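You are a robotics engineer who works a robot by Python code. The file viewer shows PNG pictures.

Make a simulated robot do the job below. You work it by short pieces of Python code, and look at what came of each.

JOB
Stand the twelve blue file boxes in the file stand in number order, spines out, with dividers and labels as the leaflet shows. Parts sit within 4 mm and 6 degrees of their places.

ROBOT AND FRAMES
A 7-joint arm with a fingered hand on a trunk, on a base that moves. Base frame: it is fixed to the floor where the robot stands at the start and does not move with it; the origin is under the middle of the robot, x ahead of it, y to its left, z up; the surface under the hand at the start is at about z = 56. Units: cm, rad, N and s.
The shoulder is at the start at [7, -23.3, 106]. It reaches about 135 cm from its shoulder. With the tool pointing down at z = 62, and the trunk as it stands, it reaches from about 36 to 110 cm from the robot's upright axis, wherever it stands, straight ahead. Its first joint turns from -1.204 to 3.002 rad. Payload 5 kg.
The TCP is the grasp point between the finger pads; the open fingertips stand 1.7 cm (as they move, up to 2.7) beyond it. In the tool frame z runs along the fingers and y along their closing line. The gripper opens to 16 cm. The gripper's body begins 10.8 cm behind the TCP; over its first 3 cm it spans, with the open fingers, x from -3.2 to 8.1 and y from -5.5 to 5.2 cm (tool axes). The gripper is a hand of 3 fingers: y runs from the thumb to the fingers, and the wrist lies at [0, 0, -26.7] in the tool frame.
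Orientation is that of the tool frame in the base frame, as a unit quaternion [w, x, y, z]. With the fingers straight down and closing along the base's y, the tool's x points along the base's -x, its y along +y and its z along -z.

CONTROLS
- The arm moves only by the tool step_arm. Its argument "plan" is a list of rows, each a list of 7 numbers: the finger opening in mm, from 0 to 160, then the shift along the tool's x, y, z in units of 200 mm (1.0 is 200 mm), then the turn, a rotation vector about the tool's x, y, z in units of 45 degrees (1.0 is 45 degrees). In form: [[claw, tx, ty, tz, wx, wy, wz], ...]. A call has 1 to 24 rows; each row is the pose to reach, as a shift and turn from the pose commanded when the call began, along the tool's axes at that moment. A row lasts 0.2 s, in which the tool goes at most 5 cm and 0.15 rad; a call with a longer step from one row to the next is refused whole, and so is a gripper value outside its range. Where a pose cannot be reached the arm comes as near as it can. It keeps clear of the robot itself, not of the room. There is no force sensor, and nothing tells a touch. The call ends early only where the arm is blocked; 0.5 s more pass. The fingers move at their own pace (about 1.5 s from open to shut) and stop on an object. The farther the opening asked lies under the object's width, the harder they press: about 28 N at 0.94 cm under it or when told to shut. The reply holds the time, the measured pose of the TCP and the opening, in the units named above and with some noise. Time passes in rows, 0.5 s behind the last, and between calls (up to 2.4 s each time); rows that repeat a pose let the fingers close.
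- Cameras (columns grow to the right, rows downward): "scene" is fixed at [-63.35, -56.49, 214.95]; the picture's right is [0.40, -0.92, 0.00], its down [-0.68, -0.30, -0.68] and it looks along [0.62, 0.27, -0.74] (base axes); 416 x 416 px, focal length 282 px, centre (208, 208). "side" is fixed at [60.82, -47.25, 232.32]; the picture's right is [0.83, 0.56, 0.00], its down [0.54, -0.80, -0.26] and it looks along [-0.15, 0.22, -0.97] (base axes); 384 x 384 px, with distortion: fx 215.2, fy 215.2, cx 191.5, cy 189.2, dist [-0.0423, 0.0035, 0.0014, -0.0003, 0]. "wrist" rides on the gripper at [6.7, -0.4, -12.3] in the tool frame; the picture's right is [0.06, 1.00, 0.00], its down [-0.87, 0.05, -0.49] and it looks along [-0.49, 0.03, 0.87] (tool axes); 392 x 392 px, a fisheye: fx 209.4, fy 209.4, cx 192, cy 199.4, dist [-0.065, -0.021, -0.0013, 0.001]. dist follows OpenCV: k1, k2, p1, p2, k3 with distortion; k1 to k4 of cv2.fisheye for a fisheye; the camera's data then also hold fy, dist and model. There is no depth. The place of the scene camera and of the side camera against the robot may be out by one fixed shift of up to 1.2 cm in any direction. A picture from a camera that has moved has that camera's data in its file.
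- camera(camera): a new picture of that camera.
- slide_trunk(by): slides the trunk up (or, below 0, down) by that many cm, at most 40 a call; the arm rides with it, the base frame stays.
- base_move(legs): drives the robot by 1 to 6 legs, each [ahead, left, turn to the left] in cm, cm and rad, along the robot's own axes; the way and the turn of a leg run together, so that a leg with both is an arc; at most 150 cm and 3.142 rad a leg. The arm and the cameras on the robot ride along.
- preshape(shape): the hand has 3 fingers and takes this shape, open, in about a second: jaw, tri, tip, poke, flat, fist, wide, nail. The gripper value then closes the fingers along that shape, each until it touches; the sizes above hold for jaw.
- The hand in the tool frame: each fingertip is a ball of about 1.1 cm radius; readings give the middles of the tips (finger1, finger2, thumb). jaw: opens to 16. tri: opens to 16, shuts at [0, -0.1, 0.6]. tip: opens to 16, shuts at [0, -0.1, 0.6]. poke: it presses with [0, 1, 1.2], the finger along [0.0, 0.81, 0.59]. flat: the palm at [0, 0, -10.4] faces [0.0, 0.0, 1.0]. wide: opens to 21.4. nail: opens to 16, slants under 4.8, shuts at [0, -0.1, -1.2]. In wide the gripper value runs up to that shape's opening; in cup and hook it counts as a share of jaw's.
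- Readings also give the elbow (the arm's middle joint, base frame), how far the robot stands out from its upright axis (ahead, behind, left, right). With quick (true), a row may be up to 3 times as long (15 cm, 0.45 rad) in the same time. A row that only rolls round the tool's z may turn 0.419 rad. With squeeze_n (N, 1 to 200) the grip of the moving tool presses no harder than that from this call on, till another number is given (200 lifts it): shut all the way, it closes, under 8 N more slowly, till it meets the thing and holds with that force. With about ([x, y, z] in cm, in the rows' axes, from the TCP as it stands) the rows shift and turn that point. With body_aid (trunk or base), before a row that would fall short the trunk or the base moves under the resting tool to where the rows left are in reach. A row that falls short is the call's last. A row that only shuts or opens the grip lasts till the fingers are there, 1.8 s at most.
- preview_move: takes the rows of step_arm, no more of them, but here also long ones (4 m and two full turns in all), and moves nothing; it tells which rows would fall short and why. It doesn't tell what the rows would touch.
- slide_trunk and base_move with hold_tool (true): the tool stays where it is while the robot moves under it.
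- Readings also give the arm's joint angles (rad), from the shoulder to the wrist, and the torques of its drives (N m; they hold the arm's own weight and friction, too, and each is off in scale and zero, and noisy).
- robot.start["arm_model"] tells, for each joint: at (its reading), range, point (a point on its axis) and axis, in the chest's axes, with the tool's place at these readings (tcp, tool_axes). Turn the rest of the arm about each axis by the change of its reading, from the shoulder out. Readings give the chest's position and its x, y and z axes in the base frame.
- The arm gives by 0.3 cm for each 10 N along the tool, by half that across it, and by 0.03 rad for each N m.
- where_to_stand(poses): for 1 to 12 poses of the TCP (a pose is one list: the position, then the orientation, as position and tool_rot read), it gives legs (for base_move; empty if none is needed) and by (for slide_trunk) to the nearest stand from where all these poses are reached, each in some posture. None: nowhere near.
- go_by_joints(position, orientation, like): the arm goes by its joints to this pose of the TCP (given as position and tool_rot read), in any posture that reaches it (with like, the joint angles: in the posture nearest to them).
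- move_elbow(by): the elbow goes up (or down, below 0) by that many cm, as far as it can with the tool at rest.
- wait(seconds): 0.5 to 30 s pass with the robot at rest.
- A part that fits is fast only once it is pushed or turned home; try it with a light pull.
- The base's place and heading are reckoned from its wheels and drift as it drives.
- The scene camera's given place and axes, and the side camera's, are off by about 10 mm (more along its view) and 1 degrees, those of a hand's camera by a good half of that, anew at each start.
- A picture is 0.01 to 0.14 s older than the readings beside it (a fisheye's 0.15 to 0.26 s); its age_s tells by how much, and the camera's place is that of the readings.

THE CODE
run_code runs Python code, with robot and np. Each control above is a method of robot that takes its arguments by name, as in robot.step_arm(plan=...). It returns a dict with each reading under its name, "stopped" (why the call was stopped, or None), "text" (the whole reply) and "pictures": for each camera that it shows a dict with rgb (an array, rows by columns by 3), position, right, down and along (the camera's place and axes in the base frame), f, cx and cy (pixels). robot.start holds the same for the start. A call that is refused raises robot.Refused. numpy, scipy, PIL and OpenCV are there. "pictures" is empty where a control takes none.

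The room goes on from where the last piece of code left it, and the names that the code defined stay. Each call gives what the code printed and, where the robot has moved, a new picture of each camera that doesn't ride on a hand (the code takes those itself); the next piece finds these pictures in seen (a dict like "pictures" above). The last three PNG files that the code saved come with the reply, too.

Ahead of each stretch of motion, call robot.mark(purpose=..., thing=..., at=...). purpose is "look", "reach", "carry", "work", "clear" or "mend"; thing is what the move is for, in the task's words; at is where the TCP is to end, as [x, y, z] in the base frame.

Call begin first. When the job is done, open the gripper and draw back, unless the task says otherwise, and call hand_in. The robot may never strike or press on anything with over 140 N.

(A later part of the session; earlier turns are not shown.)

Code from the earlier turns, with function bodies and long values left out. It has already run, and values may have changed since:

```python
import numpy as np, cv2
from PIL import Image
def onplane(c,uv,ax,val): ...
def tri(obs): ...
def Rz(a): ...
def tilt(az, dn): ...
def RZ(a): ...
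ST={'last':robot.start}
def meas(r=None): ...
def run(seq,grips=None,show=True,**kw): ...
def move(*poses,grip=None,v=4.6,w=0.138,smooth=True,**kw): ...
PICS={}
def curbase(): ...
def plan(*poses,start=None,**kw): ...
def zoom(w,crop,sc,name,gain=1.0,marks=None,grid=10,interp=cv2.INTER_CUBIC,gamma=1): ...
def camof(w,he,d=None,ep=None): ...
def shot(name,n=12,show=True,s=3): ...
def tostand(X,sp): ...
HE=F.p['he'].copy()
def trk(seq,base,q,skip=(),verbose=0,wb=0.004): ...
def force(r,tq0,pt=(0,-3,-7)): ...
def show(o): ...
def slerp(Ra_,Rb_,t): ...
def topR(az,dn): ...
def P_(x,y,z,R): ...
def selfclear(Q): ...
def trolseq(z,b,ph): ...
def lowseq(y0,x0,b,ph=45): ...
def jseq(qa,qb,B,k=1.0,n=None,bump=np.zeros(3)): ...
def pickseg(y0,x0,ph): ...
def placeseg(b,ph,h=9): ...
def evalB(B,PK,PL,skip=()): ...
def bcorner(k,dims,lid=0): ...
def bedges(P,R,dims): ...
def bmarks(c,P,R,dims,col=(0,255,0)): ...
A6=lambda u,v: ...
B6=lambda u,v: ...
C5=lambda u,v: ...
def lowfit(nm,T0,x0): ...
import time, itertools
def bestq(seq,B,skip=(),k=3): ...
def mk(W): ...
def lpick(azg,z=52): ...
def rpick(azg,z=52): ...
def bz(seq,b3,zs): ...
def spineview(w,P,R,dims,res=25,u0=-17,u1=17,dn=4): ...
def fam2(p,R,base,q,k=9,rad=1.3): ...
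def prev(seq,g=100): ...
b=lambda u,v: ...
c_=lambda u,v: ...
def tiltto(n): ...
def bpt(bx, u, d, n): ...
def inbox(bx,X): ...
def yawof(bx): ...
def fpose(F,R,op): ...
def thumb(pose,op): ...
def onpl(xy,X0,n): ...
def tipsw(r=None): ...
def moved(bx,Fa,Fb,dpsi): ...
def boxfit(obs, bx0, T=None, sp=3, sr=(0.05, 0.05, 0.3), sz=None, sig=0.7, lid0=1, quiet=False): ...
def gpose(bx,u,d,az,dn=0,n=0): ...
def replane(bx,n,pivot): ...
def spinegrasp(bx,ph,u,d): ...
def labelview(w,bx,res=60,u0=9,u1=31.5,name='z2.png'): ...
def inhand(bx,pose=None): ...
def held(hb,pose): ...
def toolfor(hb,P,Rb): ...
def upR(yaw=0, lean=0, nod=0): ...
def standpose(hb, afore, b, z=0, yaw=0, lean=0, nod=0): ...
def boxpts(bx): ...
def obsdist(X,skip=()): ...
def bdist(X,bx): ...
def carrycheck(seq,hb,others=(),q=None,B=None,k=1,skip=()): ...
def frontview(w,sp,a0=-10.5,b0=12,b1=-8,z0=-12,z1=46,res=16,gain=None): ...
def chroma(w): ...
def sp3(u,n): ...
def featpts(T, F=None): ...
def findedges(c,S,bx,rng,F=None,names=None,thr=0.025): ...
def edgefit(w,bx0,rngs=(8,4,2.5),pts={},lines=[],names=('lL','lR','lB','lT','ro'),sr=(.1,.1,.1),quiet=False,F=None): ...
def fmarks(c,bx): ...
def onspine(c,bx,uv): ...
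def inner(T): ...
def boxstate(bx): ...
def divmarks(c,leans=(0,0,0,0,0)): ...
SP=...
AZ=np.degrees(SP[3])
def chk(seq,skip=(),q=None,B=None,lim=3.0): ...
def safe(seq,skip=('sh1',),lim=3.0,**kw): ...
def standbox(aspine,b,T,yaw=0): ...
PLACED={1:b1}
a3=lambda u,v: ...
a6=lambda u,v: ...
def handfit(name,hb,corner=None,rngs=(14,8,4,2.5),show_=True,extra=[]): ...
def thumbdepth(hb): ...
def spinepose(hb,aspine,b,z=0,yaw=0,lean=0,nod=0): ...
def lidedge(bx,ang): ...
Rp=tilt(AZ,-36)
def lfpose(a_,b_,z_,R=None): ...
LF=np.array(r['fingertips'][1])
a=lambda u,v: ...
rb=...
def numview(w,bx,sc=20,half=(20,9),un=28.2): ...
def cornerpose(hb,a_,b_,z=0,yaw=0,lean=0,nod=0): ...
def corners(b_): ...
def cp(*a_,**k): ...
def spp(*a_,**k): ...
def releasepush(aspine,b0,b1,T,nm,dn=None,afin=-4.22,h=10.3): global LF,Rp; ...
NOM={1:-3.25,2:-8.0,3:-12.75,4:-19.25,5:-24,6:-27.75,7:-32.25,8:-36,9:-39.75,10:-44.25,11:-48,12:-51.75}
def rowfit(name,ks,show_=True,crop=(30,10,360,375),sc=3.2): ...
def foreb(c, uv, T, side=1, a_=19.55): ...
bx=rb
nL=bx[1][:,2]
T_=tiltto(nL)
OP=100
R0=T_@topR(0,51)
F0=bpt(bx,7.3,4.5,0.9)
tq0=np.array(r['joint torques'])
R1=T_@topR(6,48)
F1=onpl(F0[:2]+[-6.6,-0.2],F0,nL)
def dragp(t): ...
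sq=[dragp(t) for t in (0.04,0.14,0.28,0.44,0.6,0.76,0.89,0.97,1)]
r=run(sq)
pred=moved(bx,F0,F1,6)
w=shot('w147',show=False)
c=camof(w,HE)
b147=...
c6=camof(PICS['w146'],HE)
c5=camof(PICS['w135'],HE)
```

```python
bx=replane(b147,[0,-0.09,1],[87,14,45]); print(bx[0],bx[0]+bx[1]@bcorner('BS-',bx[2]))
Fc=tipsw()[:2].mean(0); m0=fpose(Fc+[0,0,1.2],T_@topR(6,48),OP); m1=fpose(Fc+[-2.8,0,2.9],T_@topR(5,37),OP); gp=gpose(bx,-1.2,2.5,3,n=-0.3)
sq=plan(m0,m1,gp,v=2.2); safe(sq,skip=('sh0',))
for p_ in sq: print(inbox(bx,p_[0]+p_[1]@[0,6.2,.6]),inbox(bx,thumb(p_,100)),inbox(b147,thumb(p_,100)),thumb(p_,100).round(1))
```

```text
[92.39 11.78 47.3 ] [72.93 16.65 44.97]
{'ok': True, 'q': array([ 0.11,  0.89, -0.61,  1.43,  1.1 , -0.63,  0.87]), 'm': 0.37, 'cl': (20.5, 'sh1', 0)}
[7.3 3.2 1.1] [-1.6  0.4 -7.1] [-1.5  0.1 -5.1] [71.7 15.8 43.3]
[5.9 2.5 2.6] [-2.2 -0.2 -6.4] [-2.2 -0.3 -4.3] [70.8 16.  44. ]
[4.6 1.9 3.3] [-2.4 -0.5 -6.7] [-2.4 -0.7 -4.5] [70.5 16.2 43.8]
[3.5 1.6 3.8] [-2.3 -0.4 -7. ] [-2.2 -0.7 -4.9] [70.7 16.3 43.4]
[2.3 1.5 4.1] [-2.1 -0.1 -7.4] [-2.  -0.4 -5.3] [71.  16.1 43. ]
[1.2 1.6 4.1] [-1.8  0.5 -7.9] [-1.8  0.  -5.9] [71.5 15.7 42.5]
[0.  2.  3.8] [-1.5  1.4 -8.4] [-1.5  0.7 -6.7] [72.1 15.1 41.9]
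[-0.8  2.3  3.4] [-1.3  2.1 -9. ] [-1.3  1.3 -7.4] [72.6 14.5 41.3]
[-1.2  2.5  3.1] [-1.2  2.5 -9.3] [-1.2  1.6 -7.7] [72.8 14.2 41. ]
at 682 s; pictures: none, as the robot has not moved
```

```python
m0=fpose(Fc+[-0.3,0,1.2],T_@topR(6,48),OP); sq=plan(m0,m1,gp,v=2.2)
robot.mark(purpose='reach',thing='corner of the last file box of the right pile',at=[float(x) for x in gpose(bx,2.6,3.2,3)[0]])
r=run(sq,[100]*(len(sq)-2)+[90,90])
w=shot('w148',show=False); c=camof(w,HE)
zoom(w,(40,0,340,330),4,'z1.png',marks=bmarks(c,*bx),gain=1.4);
```

```text
t 684.9 stop None pos [72.3, 13.47, 47.27] open 8.87 q [0.164, 0.953, -0.754, 1.452, 1.176, -0.709, 0.901] elbow [25.52, -26.04, 66.34] base [-38.25, 2.41, 0.922] chest [-37.39, 2.19, 100.02]
  err [ 0.02 -0.17  0.11] [0.07 0.07 0.16]
at 685 s; pictures: scene, side, z1.png
```

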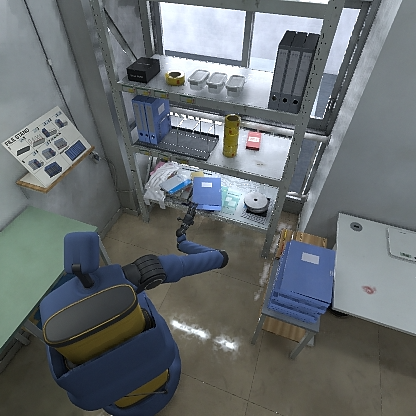

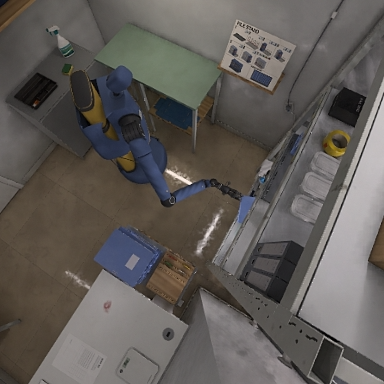

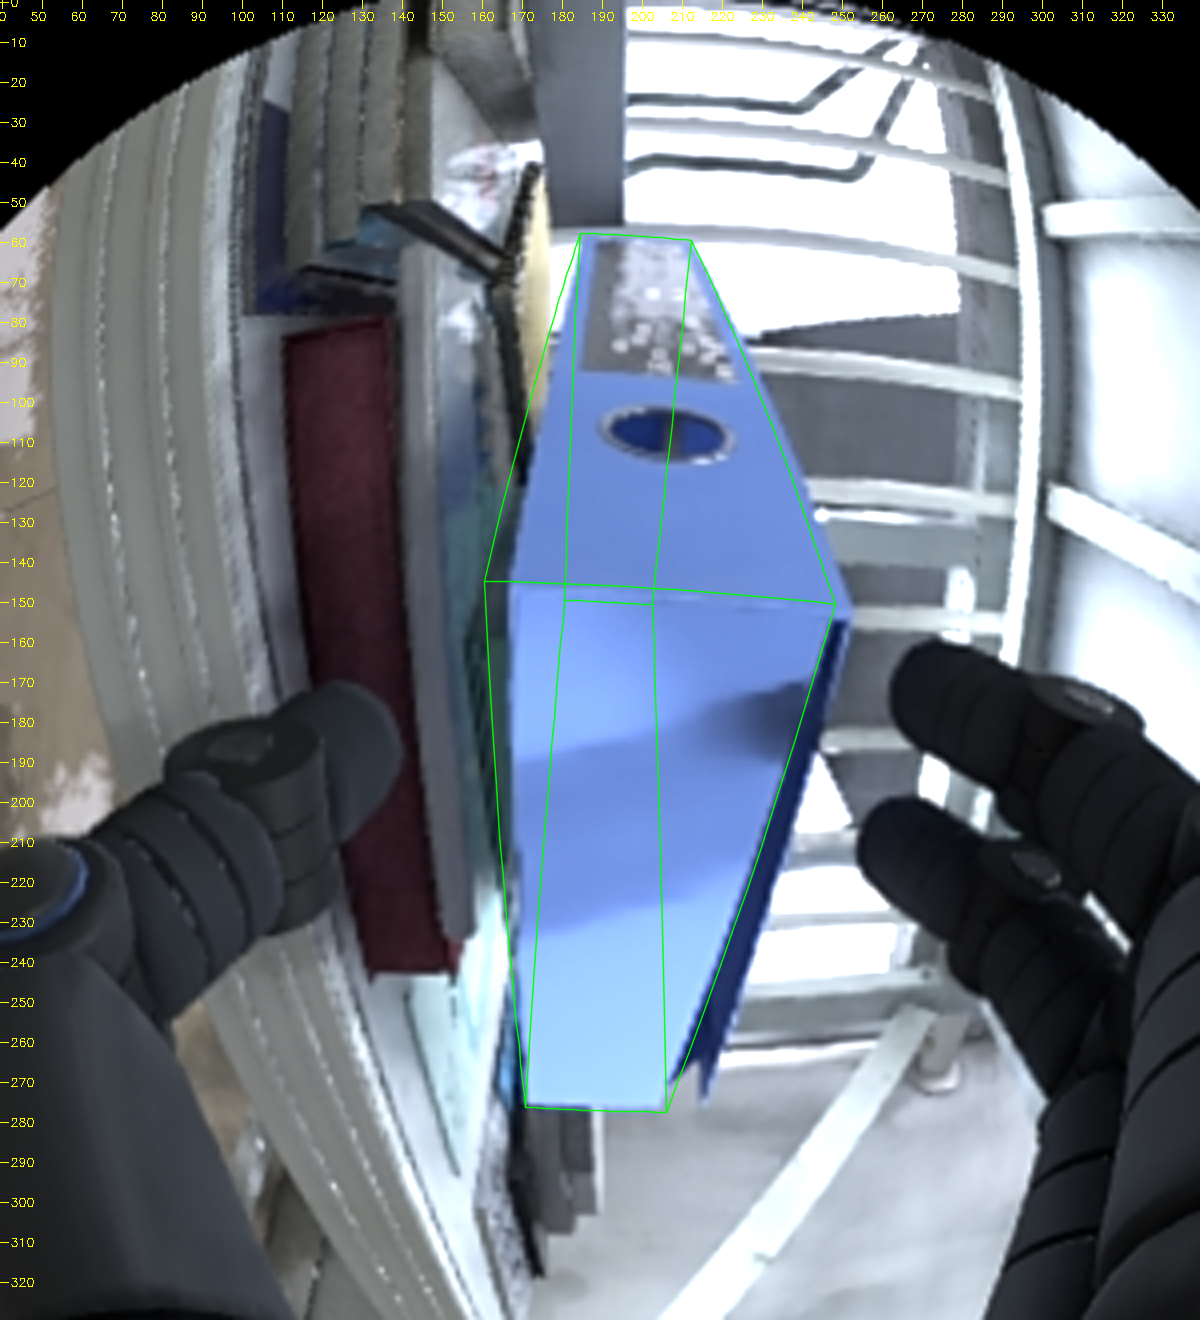

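```python
bx=boxfit([(w,{'BS-':a(512,582),'BS+':a(853,612),'TS-':a(586,234),'TS+':a(692,240),'BF-':a(525,1104),'BF+':a(668,1108)})],bx,5.5,sr=(.05,.05,.3))
gL=spinegrasp(bx,39,8.3,2.8); print(gL[0],thumb(gL,72),gL[0]+gL[1]@[0,-5.3,-2.2],gL[0]+gL[1]@[0,-6.4,-5.4])
w1=spinegrasp(bx,54,3.0,1.8); w2=spinegrasp(bx,39,7.6,1.2)
sq=plan(w1,w2,v=3,w=.125); o=trk(sq+[gL],curbase(),ST['last']['joint angles'],verbose=1); print(show(o)); prev(sq+[gL])
print('red right',onplane(c,a(372,974),2,38.5),'grey right top',onplane(c,a(474,935),2,42.5),'lip',onplane(c,a(250,600),0,78.6),onplane(c,a(205,600),0,78.6))
```

```text
c [92.6 11.7 47.4] yaw 23.6 n [ 0.01 -0.1   0.99] lid 1.0 rms px 0.4 BS- [73.1 16.5 45.4]
[81.36 17.29 48.12] [81.79 17.52 43.31] [79.34 18.83 42.97] [76.49 20.4  42.06]
0 [73. 14. 47.] [ 0.22  0.91 -0.76  1.39  1.17 -0.74  0.89] m 0.29 E [ 25. -23.  65.] 15.6 sh0
1 [75. 15. 48.] [ 0.3   0.85 -0.77  1.31  1.23 -0.82  0.8 ] m 0.24 E [ 25. -19.  64.] 14.0 sh0
2 [76. 16. 48.] [ 0.39  0.78 -0.77  1.2   1.29 -0.86  0.72] m 0.18 E [ 25. -14.  63.] 12.2 sh0
3 [78. 17. 48.] [ 0.48  0.68 -0.74  1.05  1.33 -0.87  0.65] m 0.13 E [25. -7. 62.] 10.3 sh0
4 [79. 18. 48.] [ 0.55  0.6  -0.69  0.92  1.35 -0.84  0.61] m 0.12 E [24. -2. 61.] 8.8 sh0
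5 [80. 18. 48.] [ 0.58  0.56 -0.64  0.85  1.35 -0.81  0.59] m 0.12 E [24.  1. 61.] 8.1 sh0
6 [81. 17. 48.] [ 0.57  0.55 -0.57  0.83  1.3  -0.75  0.6 ] m 0.16 E [24.  1. 61.] 7.2 sh0
{'ok': True, 'q': array([ 0.57,  0.55, -0.57,  0.83,  1.3 , -0.75,  0.6 ]), 'm': 0.12, 'cl': (7.2, 'sh0', 6)}
every row is in reach
fingertips at the last pose, as now bent (base frame): [[82.7, 17.7, 53.7], [81.3, 15.0, 53.5], [81.8, 17.5, 42.5]]
red right [[81.76  2.09 38.5 ]] grey right top [[80.63  4.53 42.5 ]] lip [[78.6  15.6  38.35]] [[78.6  15.76 37.08]]
at 685 s; pictures: scene, side
```

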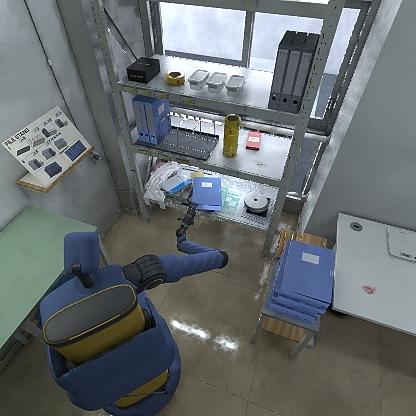

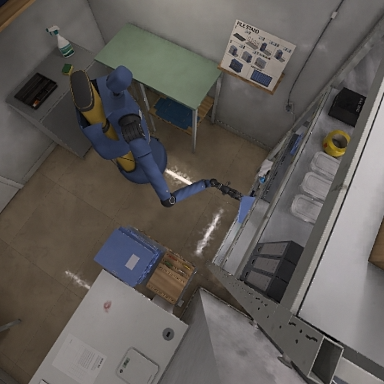

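```python
def sgrasp(bx,ph,u,d,n=0): return gpose(bx,u,d,yawof(bx)-90+ph,n=n)
w1=sgrasp(bx,54,3.0,1.8,.15); w2=sgrasp(bx,39,7.6,1.4,.2); sq=plan(w1,w2,v=3,w=.125)
robot.mark(purpose='reach',thing='spine of the last file box of the right pile',at=[float(x) for x in gL[0]])
r=run(sq,[84,80]+[73]*(len(sq)-2))
w=shot('w149',n=16,show=False); c=camof(w,HE)
bx=edgefit(w,bx,rngs=(10,5,3,2.5),names=('lL','lR','lB','lT','ro'),sr=(.015,.05,.05)); print(bx[0],yawof(bx),bx[1][:,2],inbox(bx,tipsw()),tipsw()[2])
zoom(w,(60,0,320,360),3.5,'z1.png',marks=bmarks(c,*bx),gain=1.4); Image.fromarray(numview(w,bx)).save('z2.png')
```

```text
t 686.7 stop None pos [80.19, 18.36, 48.56] open 7.19 q [0.578, 0.586, -0.684, 0.89, 1.398, -0.853, 0.559] elbow [25.34, -0.75, 61.51] base [-38.26, 2.42, 0.924] chest [-37.4, 2.44, 100.11]
  err [0.03 0.1  0.13] [-0.08  0.02 -0.03]
d(u,v,n) [-0.1   0.21 -0.16] rot(u,v,n) [-0.14  0.52 -0.31] sd deg [0.73 0.06 0.15] {'lL': (19, -0.1), 'lR': (19, -0.1), 'lB': (8, -0.1), 'lT': (8, 0.2), 'ro': (24, -0.1)}
[92.37 11.84 47.24] 23.318032507910903 [ 0.02 -0.1   1.  ] [[ 9.   0.6  2.3]
 [ 6.6  2.6  2.4]
 [ 7.7  1.4 -7.1]] [80.51 18.65 43.71]
at 687 s; pictures: scene, side, z1.png, z2.png
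```

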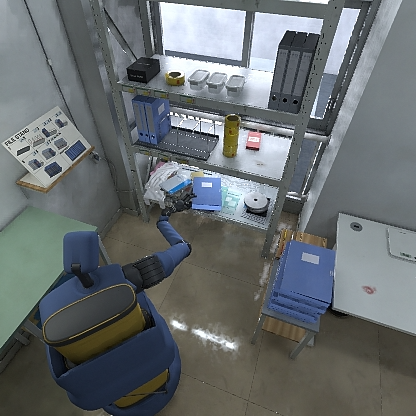

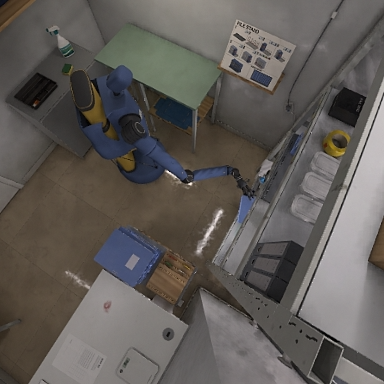

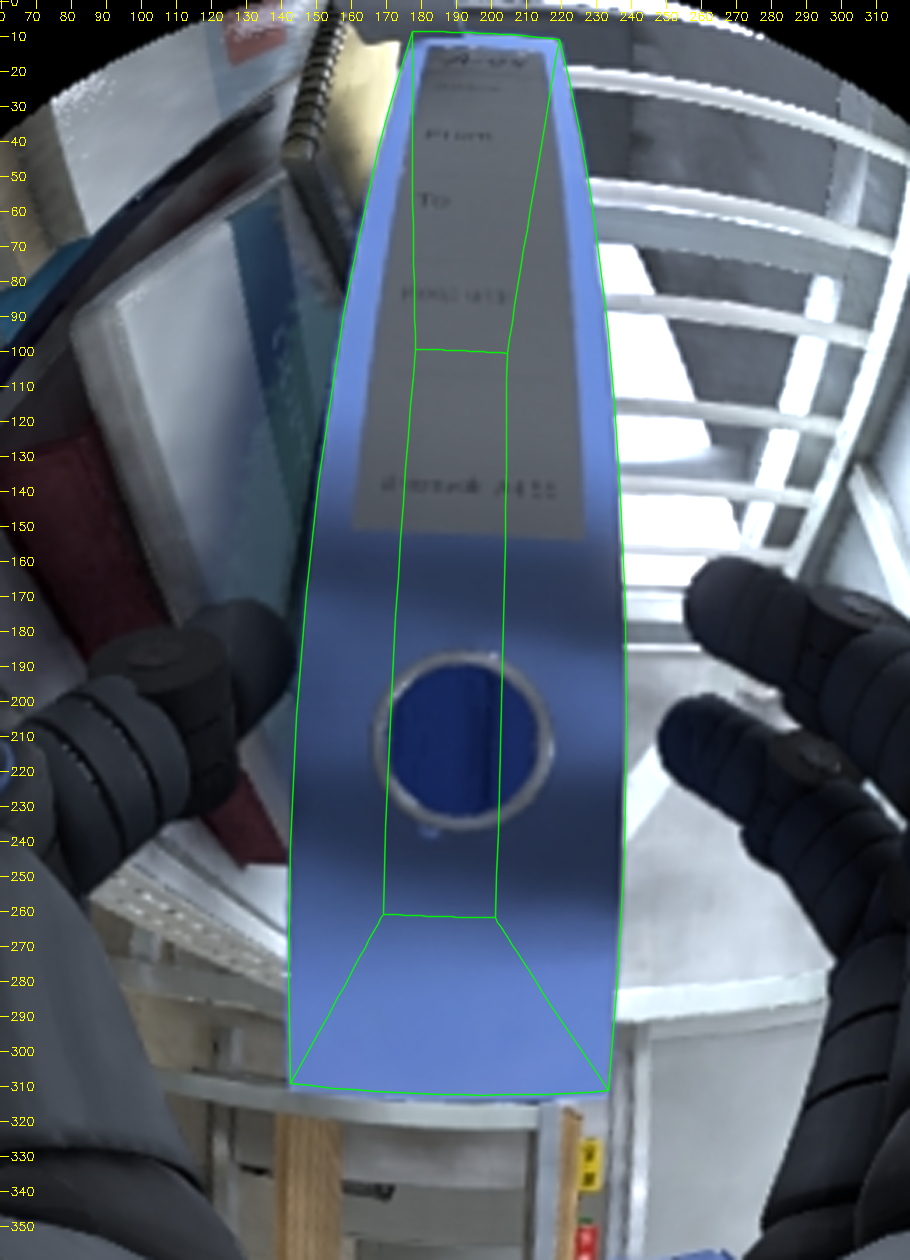

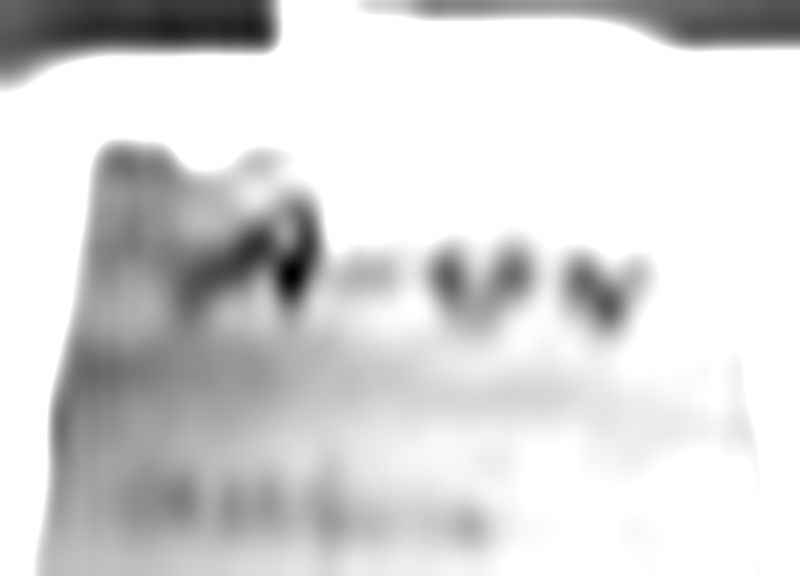

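```python
gL=sgrasp(bx,39,8.2,2.8,.15); err=meas()[0]-ST['cmd'][0]; gL=(gL[0]-err,gL[1]); sq=plan(gL,v=1.2); safe(sq,skip=('sh0',))
r=run(sq+[gL],[71]*len(sq)+[32],squeeze_n=200); print(inbox(bx,tipsw()))
w=shot('w150',show=False); b_=edgefit(w,bx,names=('lL','lR','lB','ro','eL','eR'),sr=(.01,.05,.05),rngs=(6,3,2.5)); hb=inhand(b_,w['tp'])
p0,R0=ST['cmd']; pre=standpose(hb,-12.5,-20.8,3.2); print(pre[0])
W=[P_(*(p0+[-1.5,-0.5,4]),R0),P_(66,10,58,Rz(.2)@slerp(R0,pre[1],.04)),P_(52,10,62,Rz(.15)@slerp(R0,pre[1],.2)),P_(45,17,73,slerp(R0,pre[1],.55)),P_(47,29,92,slerp(R0,pre[1],.94)),pre]
sq=plan(*W); LBOOK=(np.array([95,40,44.5]),np.eye(3),np.array([30,26,12.])); o=carrycheck(sq,hb,[LBOOK],k=2)
```

```text
{'ok': True, 'q': array([ 0.58,  0.57, -0.63,  0.83,  1.32, -0.81,  0.61]), 'm': 0.13, 'cl': (29.3, 'sh1', 0)}
t 688.7 stop None pos [81.15, 17.34, 48.09] open 5.09 q [0.576, 0.6, -0.691, 0.878, 1.367, -0.867, 0.592] elbow [25.77, -1.32, 61.75] base [-38.26, 2.41, 0.922] chest [-37.38, 2.43, 100.09]
  err [0.09 0.04 0.07] [0.04 0.1  0.11]
[[ 9.4  2.   1. ]
 [ 7.1  3.9  0.9]
 [ 8.1  2.7 -6.3]]
d(u,v,n) [-0.   -0.    0.16] rot(u,v,n) [ 0.61 -0.01  0.32] sd deg [0.7  0.05 0.19] {'lL': (19, -0.1), 'lR': (19, -0.1), 'lB': (8, -0.1), 'ro': (24, -0.0), 'eL': (13, -0.3), 'eR': (19, 0.0)}
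[ 52.83  40.05 103.21]
{'ok': True, 'q': array([ 0.48,  0.32, -0.2 ,  1.92,  0.92, -0.1 ,  1.17]), 'm': 0.01, 'cl': (9.3, 'sh0', 0)}
0 [80. 17. 50.] (4.6, 'sh0') [-2.2] [ 0.59  0.62 -0.73  0.9   1.38 -0.91  0.58]
2 [74. 14. 55.] (9.6, 'sh0') [3.1] [ 0.34  0.63 -0.39  1.33  1.44 -0.74  0.26]
4 [66. 10. 58.] (11.8, 'sh0') [6.7] [ 0.07  0.65 -0.22  1.69  1.38 -0.7   0.22]
6 [58. 10. 60.] (14.3, 'sh0') [11.5] [-0.06  0.54 -0.14  1.93  1.38 -0.59  0.18]
8 [50. 10. 64.] (10.5, 'sh1') [18.9] [-0.16  0.45 -0.11  2.11  1.33 -0.45  0.29]
10 [46. 14. 68.] (3.7, 'sh1') [24.7] [-0.15  0.38 -0.12  2.18  1.27 -0.31  0.46]
12 [45. 18. 74.] (2.6, 'sh1') [27.1] [-0.09  0.35 -0.15  2.21  1.22 -0.22  0.63]
14 [45. 21. 80.] (5.5, 'sh1') [25.4] [-0.03  0.36 -0.15  2.2   1.13 -0.16  0.85]
16 [46. 25. 87.] (8.6, 'sh1') [29.2] [ 0.07  0.38 -0.15  2.16  1.04 -0.09  1.06]
18 [48. 31. 94.] (8.0, 'sh1') [36.7] [ 0.22  0.36 -0.17  2.1   0.98 -0.08  1.13]
20 [ 51.  37. 100.] (4.4, 'sh1') [42.6] [ 0.39  0.34 -0.19  1.99  0.94 -0.09  1.16]
22 [ 53.  40. 103.] (3.9, 'sh1') [45.2] [ 0.48  0.32 -0.2   1.92  0.92 -0.1   1.17]
at 689 s; pictures: scene, side
```

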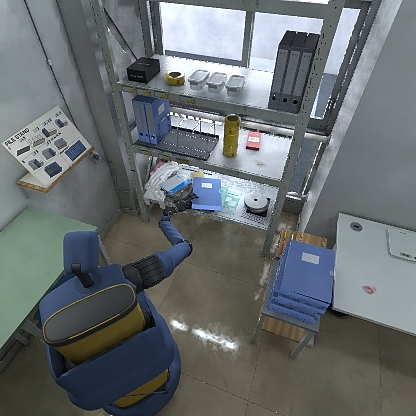

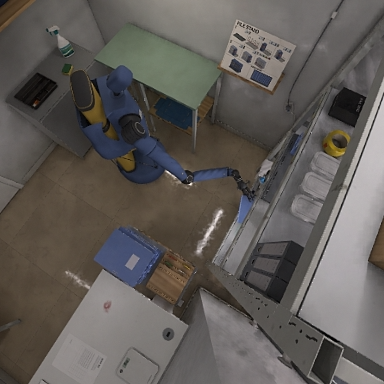

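```python
W=[P_(*(p0+[-1.5,-0.8,4.5]),Rz(.07)@R0),P_(67,10,58.5,Rz(.32)@slerp(R0,pre[1],.04)),P_(51,11,62,Rz(.22)@slerp(R0,pre[1],.2)),P_(44,17,73,slerp(R0,pre[1],.55)),P_(47,29,92,slerp(R0,pre[1],.94)),pre]
sq=plan(*W); o=carrycheck(sq,hb,[LBOOK],k=3); prev(sq[:24],32)
if o['m']>0.06:
    robot.mark(purpose='carry',thing='file box A-04',at=[float(x) for x in standpose(hb,15.7,-19.25,0)[0]])
    r=run(sq); b_,hb2=handfit('w151',hb,extra=[PLACED[k] for k in (1,2,3)])
```

```text
{'ok': True, 'q': array([ 0.48,  0.32, -0.2 ,  1.92,  0.92, -0.1 ,  1.17]), 'm': 0.06, 'cl': (9.4, 'sh0', 0)}
0 [81. 17. 50.] (4.7, 'sh0') [-2.2] [ 0.56  0.63 -0.68  0.94  1.35 -0.87  0.57]
3 [71. 11. 57.] (11.2, 'sh0') [5.1] [ 0.18  0.88 -0.53  1.59  1.38 -0.89  0.48]
6 [58. 10. 60.] (14.1, 'sh0') [10.8] [-0.1   0.72 -0.26  1.95  1.41 -0.69  0.33]
9 [47. 13. 65.] (8.1, 'sh1') [20.7] [-0.18  0.46 -0.16  2.16  1.33 -0.4   0.39]
12 [44. 18. 74.] (3.6, 'sh1') [27.7] [-0.1   0.36 -0.18  2.22  1.26 -0.22  0.61]
15 [45. 23. 83.] (8.0, 'sh1') [26.6] [ 0.01  0.39 -0.18  2.2   1.13 -0.13  0.94]
18 [48. 31. 94.] (7.9, 'sh1') [36.5] [ 0.22  0.39 -0.19  2.1   1.01 -0.08  1.14]
21 [ 52.  39. 102.] (3.7, 'sh1') [44.4] [ 0.45  0.34 -0.2   1.94  0.94 -0.1   1.17]
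every row is in reach
fingertips at the last pose, as now bent (base frame): [[52.6, 36.3, 104.8], [54.5, 36.5, 102.4], [52.9, 43.6, 103.5]]
at 689 s; pictures: scene, side
```

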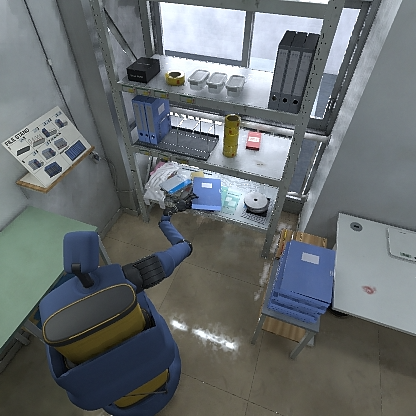

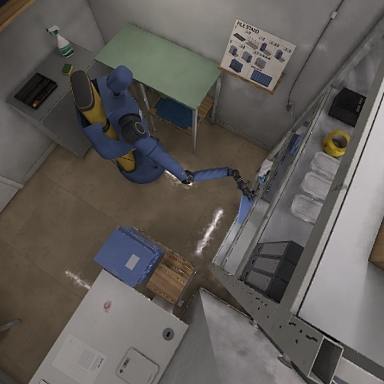

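```python
robot.mark(purpose='carry',thing='file box A-04',at=[float(x) for x in standpose(hb,15.7,-19.25,0)[0]])
r=run(sq); b_,hb2=handfit('w151',hb,extra=[PLACED[k] for k in (1,2,3)])
w=PICS['w151']; zoom(w,(160,175,240,265),9,'z2.png',gain=2.3,marks=bmarks(camof(w,HE),*b_));
```

```text
t 694.0 stop None pos [52.92, 40.09, 103.35] open 5.07 q [0.48, 0.304, -0.187, 1.943, 0.906, -0.103, 1.134] elbow [14.6, 6.72, 53.77] base [-38.26, 2.42, 0.922] chest [-37.55, 2.44, 100.08]
  err [0.09 0.04 0.14] [-0.21  0.29  0.  ]
d(u,v,n) [ 0.32 -0.17  0.  ] rot(u,v,n) [-0.01  1.15 -5.77] sd deg [0.28 0.05 0.19] {'lL': (19, -0.1), 'lR': (19, 0.1), 'lB': (8, 0.3), 'ro': (24, -0.8), 'eL': (18, -0.6), 'eR': (21, 0.1)}
centre [-23.66 -20.66  18.3 ] fore-bottom [-13.41 -21.04   1.13] spine-bottom [-37.28 -21.02   3.66] yaw -0.0 lean -1.3 nod 6.1
inner corner pred [203.1 276.3]
at 694 s; pictures: scene, side, z1.png, z2.png
```

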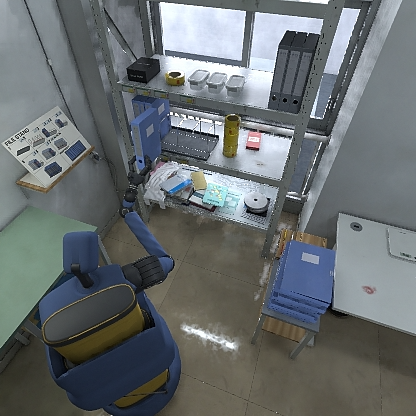

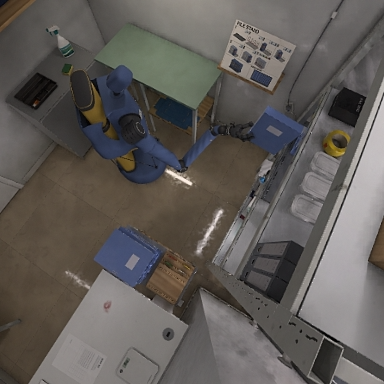

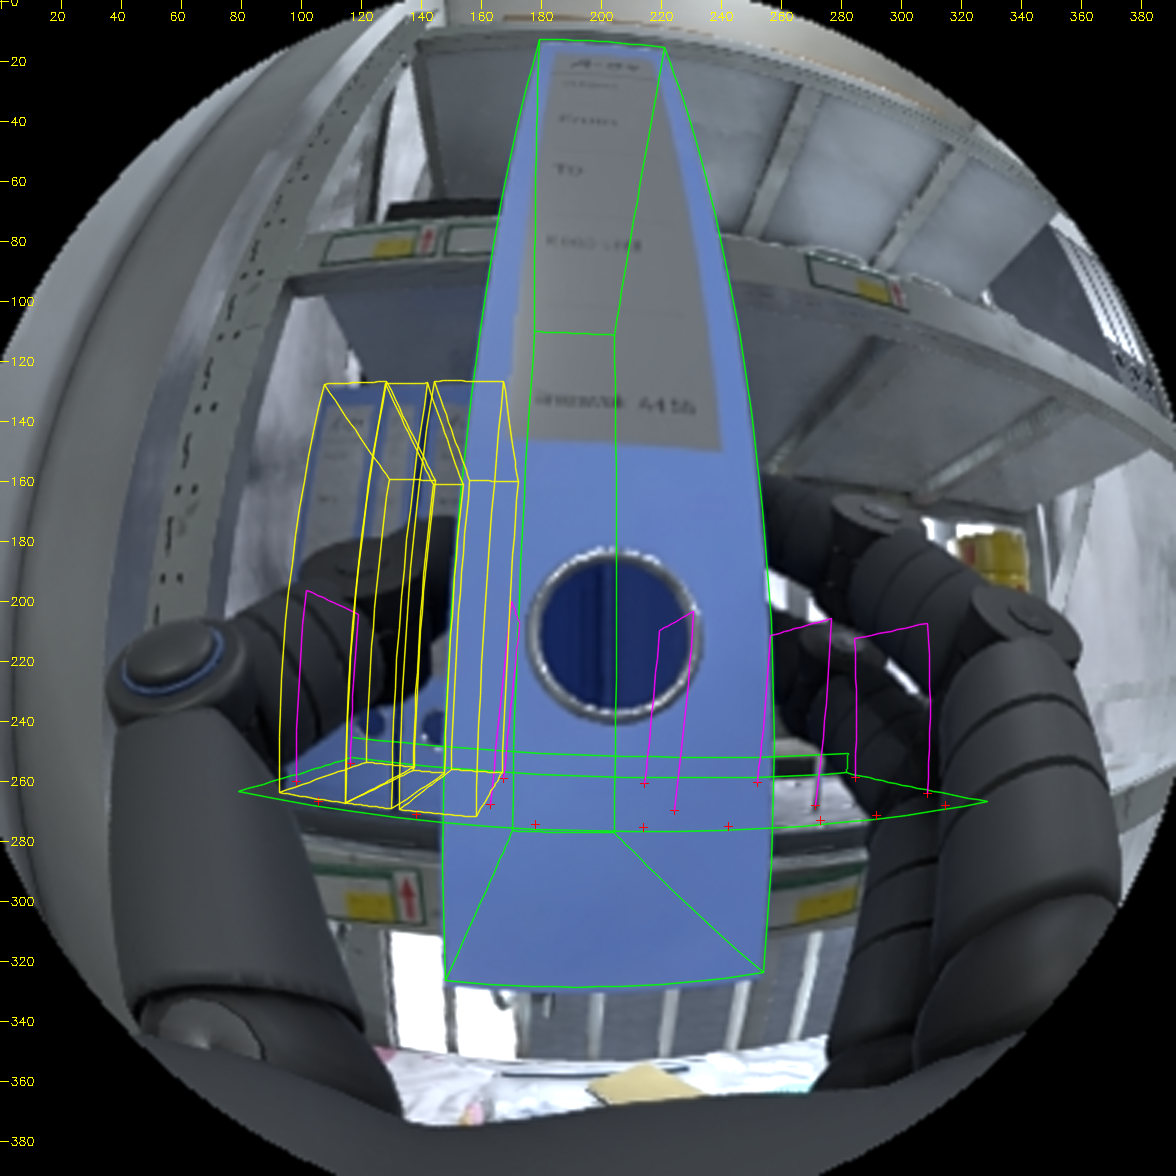

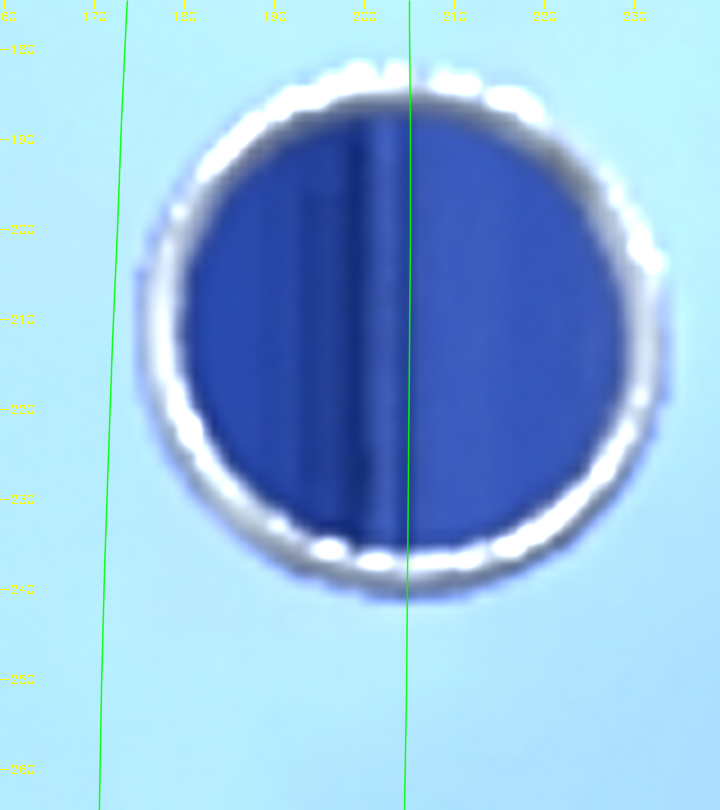

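```python
def handfit2(name,hb,edge,side=1,rngs=(4,2.5)):
    w=PICS[name]; T=hb[2][2]; n_=side*(T/2-0.2)
    b_=edgefit(w,held(hb,w['tp']),rngs=rngs,names=('lL','lR','lB','ro','eL','eR') if T>5 else ('lL','lR','lB','lT','ro'),sr=(.1,.05,.15),lines=[(([-16,-11.85,n_],[0,-11.85,n_]),edge)],quiet=True); boxstate(b_); return b_,inhand(b_,w['tp'])
b_,hb=handfit2('w151',hb2,[(200.7,195),(200.7,225)]); dth=thumbdepth(hb); print(dth); err=(meas()[0]-ST['cmd'][0])*0.5
W=[spp(-30,-20.7,1.8,nod=-.5),spp(-22,-20.3,1.1,nod=-.7),spp(-15,-19.3,0.7,yaw=-.6,nod=-.7),spp(-6.5-dth,-19.0,0.15,yaw=-.7,nod=-.4)]
sq=plan(*W,v=3.5); safe(sq); print('palm corner',tostand(W[-1][0]+W[-1][1]@[-3.5,0,-10.4],SP)); r=run(sq)
b_,hb2=handfit('w152',hb,extra=[PLACED[k] for k in (1,2,3)]); corners(b_); print(tostand(tipsw(),SP))
w=PICS['w152']; zoom(w,(160,175,240,265),9,'z2.png',gain=2.3,marks=bmarks(camof(w,HE),*b_));
```

```text
centre [-23.71 -20.4   18.25] fore-bottom [-13.5  -20.5    1.05] spine-bottom [-37.35 -21.03   3.64] yaw 1.3 lean -1.3 nod 6.2
3.0428028283645414
{'ok': True, 'q': array([ 0.79,  0.38, -0.1 ,  1.13,  0.77,  0.29,  1.6 ]), 'm': 0.57, 'cl': (17.5, 'postL', 9)}
palm corner [[-11.87 -18.62  -1.94]]
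t 697.1 stop None pos [79.67, 43.57, 100.28] open 5.06 q [0.766, 0.375, -0.086, 1.187, 0.761, 0.281, 1.571] elbow [24.58, 12.99, 65.17] base [-38.25, 2.42, 0.922] chest [-37.43, 2.42, 100.03]
  err [ 0.05 -0.25  0.21] [ 0.07 -0.13 -0.02]
d(u,v,n) [ 0.12 -0.17 -0.03] rot(u,v,n) [-0.84 -0.23 -0.15] sd deg [0.78 0.06 0.22] {'lL': (19, 0.1), 'lR': (19, -0.1), 'lB': (8, 0.2), 'ro': (24, -0.4), 'eL': (0, None), 'eR': (20, -0.3)}
centre [  2.56 -19.58  16.4 ] fore-bottom [ 14.65 -19.83   0.47] spine-bottom [ -9.34 -19.2    0.33] yaw -1.5 lean 0.2 nod -0.3
inner corner pred [201.4 276.4]
fore right/left bottom [[14.57, -22.58, 0.46], [14.72, -17.08, 0.49], [14.38, -22.71, 32.16], [14.53, -17.21, 32.18]]
[[ -7.73 -22.8    9.49]
 [ -5.73 -22.76   7.33]
 [ -6.47 -15.71   8.46]]
at 697 s; pictures: scene, side, z1.png, z2.png
```

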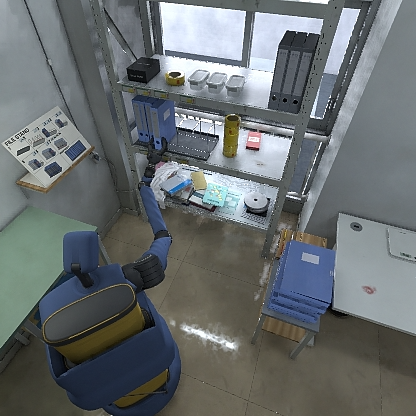

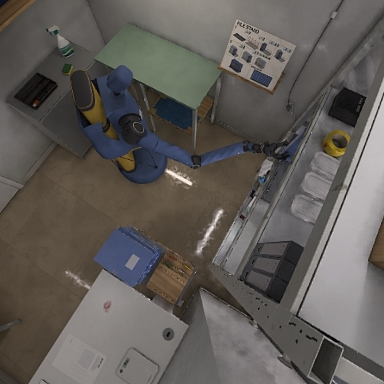

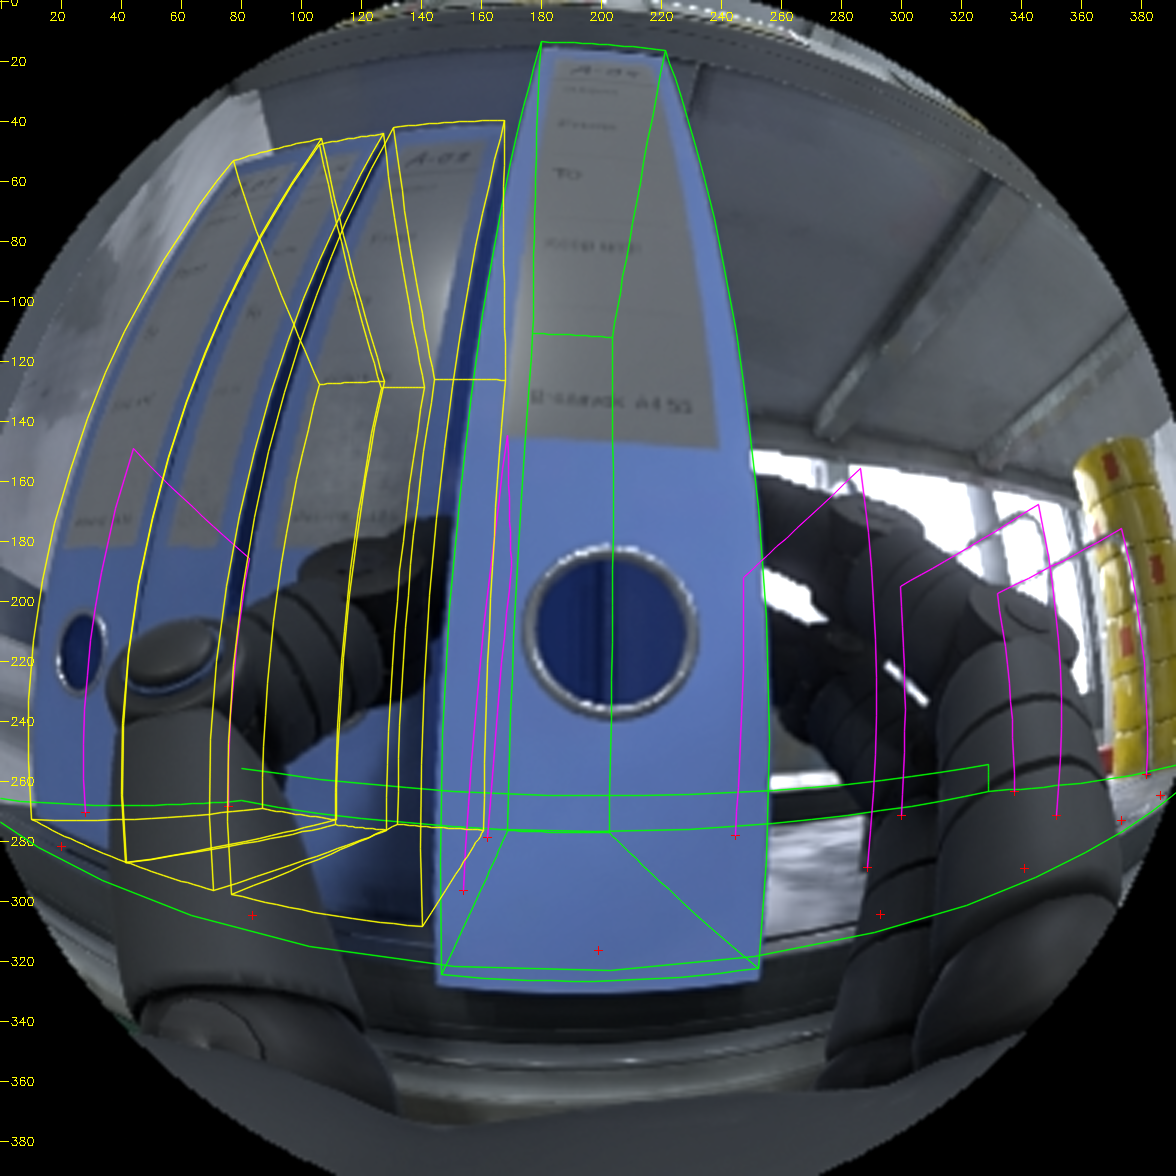

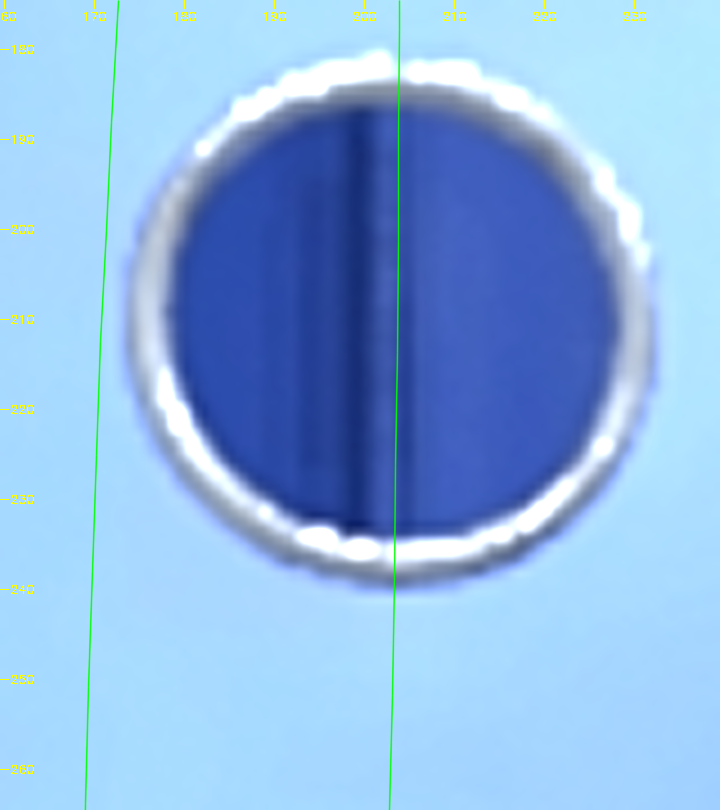

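```python
def releasepush(aspine,b0,b1,T,nm,dz=0,afin=-4.2,h=10.3):
    global Rp,LF
    c0=(ST['cmd'][0]+[0,0,dz],ST['cmd'][1]); pitch=np.degrees(np.arcsin(c0[1][2,2])); Rp=tilt(AZ,-min(pitch,40)); LF=np.array([-1.5,1.55,0.6]); op=T*10+20
    back=lfpose(aspine-1.9,b0,h); A=RZ(SP[3]); dl=A.T@(back[0]-c0[0]); 
    s1=[(c0[0]+A@(dl*[fa,fb,fz]),slerp(c0[1],Rp,fr)) for fa,fb,fz,fr in ((.22,0,.15,.2),(.6,.1,.5,.55),(.92,.55,.85,.9),(1,1,1,1))]; safe(s1)
    r=run([c0],[op],show=False)
    robot.mark(purpose='work',thing='file box %s (push it home)'%nm,at=[float(x) for x in lfpose(afin-1,b1,h)[0]])
    r=run(s1+[back],[op,op,op,op,8],show=False); err=meas()[0]-ST['cmd'][0]; LF=np.array(r['fingertips'][1]); print('before push',tostand(tipsw(),SP).round(2).tolist())
    p2=lfpose(afin-1.0,b1,h); p2=(p2[0]-err*[0.5,1,1],p2[1]); sq=plan(p2,v=1.4); safe(sq); tq0=np.array(r['joint torques'])
    r=run(sq); print('after push',tostand(tipsw(),SP).round(2).tolist(),force(r,tq0,LF)[0]); return r
r=releasepush(-9.35,-19.5,-19.5,5.5,'A-04',dz=-0.2); rowfit('w153',(3,4))
```

```text
{'ok': True, 'q': array([ 0.71,  0.38, -0.11,  1.4 ,  0.74,  0.06,  1.48]), 'm': 0.71, 'cl': (18.0, 'postL', 0)}
before push [[-13.13, -19.48, 12.62], [-11.28, -19.59, 10.36], [-12.31, -16.47, 11.4]]
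{'ok': True, 'q': array([ 0.79,  0.39, -0.09,  1.22,  0.7 ,  0.13,  1.55]), 'm': 0.72, 'cl': (17.1, 'postL', 5)}
t 702.1 stop None pos [79.81, 44.81, 103.21] open 0.72 q [0.778, 0.387, -0.087, 1.265, 0.702, 0.12, 1.522] elbow [25.42, 12.98, 65.58] base [-38.26, 2.41, 0.922] chest [-37.51, 2.46, 100.01]
  err [-0.13 -0.18  0.01] [-0.01 -0.05  0.01]
after push [[-7.22, -19.4, 12.66], [-5.34, -19.57, 10.32], [-6.39, -16.26, 11.36]] [3.8 1.6 2.5]
3 spine bottom a -4.15 b -12.55 (off +0.20) z -0.09 | top off +0.16
4 spine bottom a -3.96 b -18.94 (off +0.31) z -0.10 | top off +0.44
at 702 s; pictures: scene, side, z1.png
```

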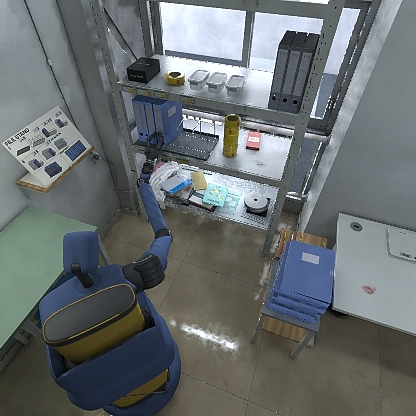

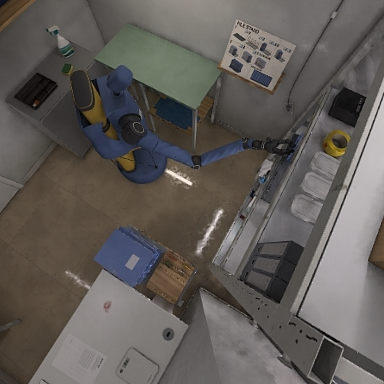

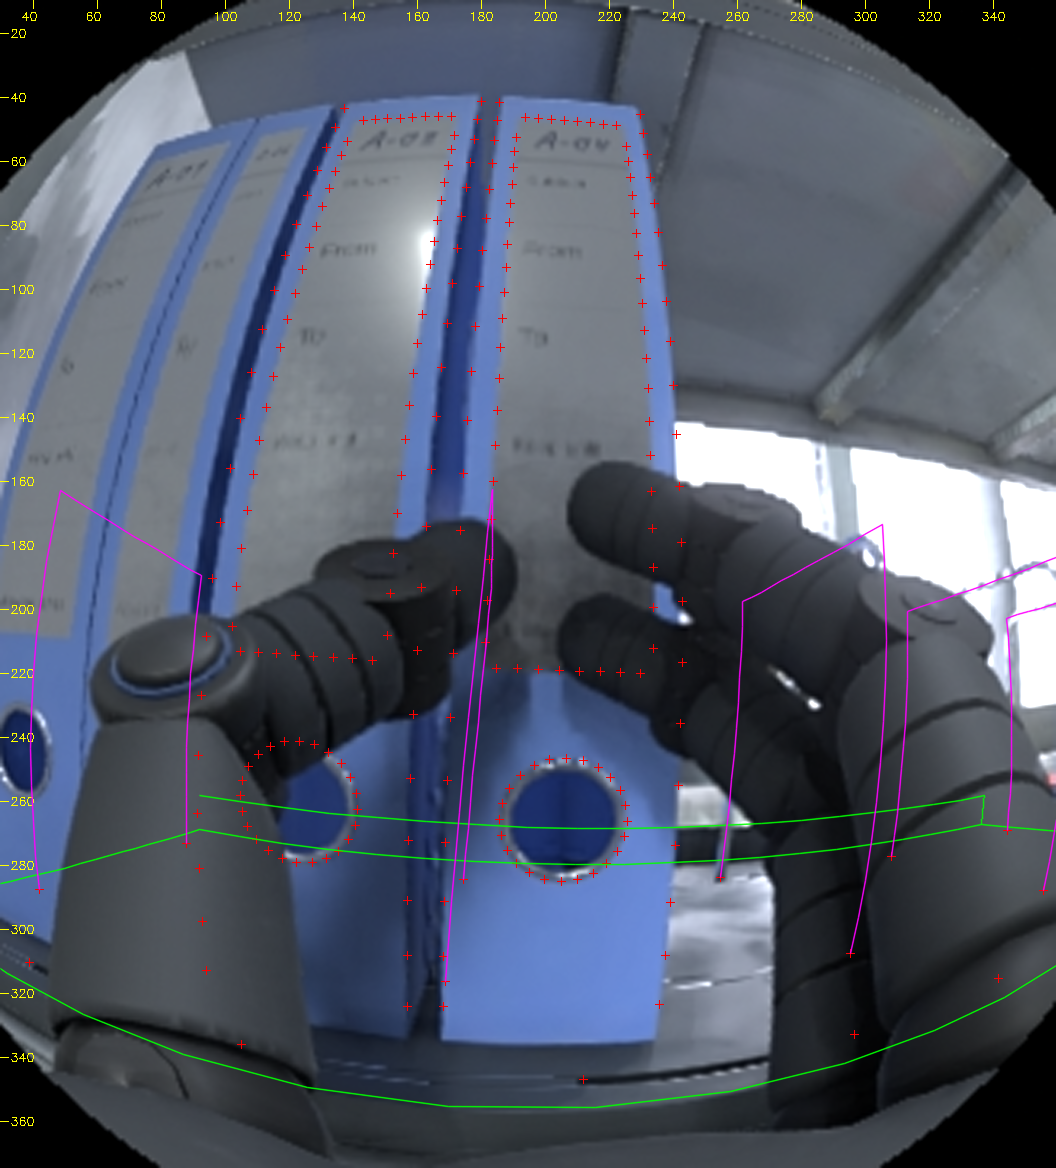

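```python
def mkbox(x0,ysp,zc,yaw=None): 
    R=Rz(np.radians(AZ if yaw is None else yaw)); return (np.array([x0,ysp,zc])-R@[-16,12,0],R,np.array([32,24,3.5]))
def trolplan(zc,k,ph,yaw=0,drag=True):
    b0=mkbox(12,-62,zc); az=AZ-90+ph; W=[]
    if drag:
        Rd=topR(az,48); F0=bpt(b0,11,4.5,0.9); dv=Rz(np.radians(az))@[-8.5,0,0]; W+=[fpose(F0,Rd,120),fpose(F0+dv,Rd,120)]; b0=(b0[0]+dv,b0[1],b0[2])
    g=sgrasp(b0,ph,11,2.5); hb_=inhand(b0,g); pre=standpose(hb_,-12.5,NOM[k]-1,3,yaw=yaw,nod=-4)
    W+=[g,P_(*(g[0]+[0,7,4]),g[1]),P_(30,-30,max(zc+9,82),slerp(g[1],pre[1],.25)),P_(44,-12,98,slerp(g[1],pre[1],.7)),pre,standpose(hb_,1,NOM[k],1,yaw=yaw,nod=-4),standpose(hb_,4,NOM[k],1,nod=-4),standpose(hb_,16,NOM[k],0,nod=-4)]
    out=[W[0]]
    for a_,b_ in zip(W[:-1],W[1:]): out+=plan(b_,start=a_,v=10,w=.28,ease=(False,False))
    return out
cases=[(82.3,5,0,True),(78.8,6,22,False),(68.3,9,22,True),(61.3,11,0,True),(57.8,12,22,True)]
t0=time.time(); res=[]
for ph in (25,35):
  SQ=[trolplan(z,k,ph,yw,dr) for z,k,yw,dr in cases]
  for b3 in [curbase()[:3]]+[(-38.3,2.4,t) for t in (0.6,0.3,0.0)]+[(x,y,t) for x in (-45,-30) for y in (-10,5) for t in (0.6,0.3,0.0)]:
    for z in (100,112,124):
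        rs=[]
        for sq_ in SQ:
            b_=bestq(sq_,(*b3,z),skip=('stack','sh1'),k=2)
            if not b_: break
            rs.append(b_)
        if len(rs)==len(SQ): res.append((min(x[0] for x in rs),ph,np.round(b3,2).tolist(),z,[(x[1],x[2][0],x[3]) for x in rs],rs[0][4],rs[-1][5]))
res.sort(key=lambda r:-r[0])
for r_ in res[:14]: print(r_)
print([r_[:5] for r_ in res if abs(r_[2][2]-0.92)<.01]); print(time.time()-t0)
```

```text
(np.float64(-10.86), 35, [-45.0, 5.0, 0.6], 124, [(0.14, 14.0, -3), (0.16, 13.2, 4), (0.13, 9.5, -16), (0.27, 4.5, -6), (0.22, 1.6, -6)], array([-0.26,  0.22,  1.13,  2.17,  0.8 , -1.59, -0.31]), array([0.65, 0.27, 0.18, 0.98, 0.27, 0.57, 1.66]))
[]
2.4894192218780518
at 702 s; pictures: none, as the robot has not moved
```

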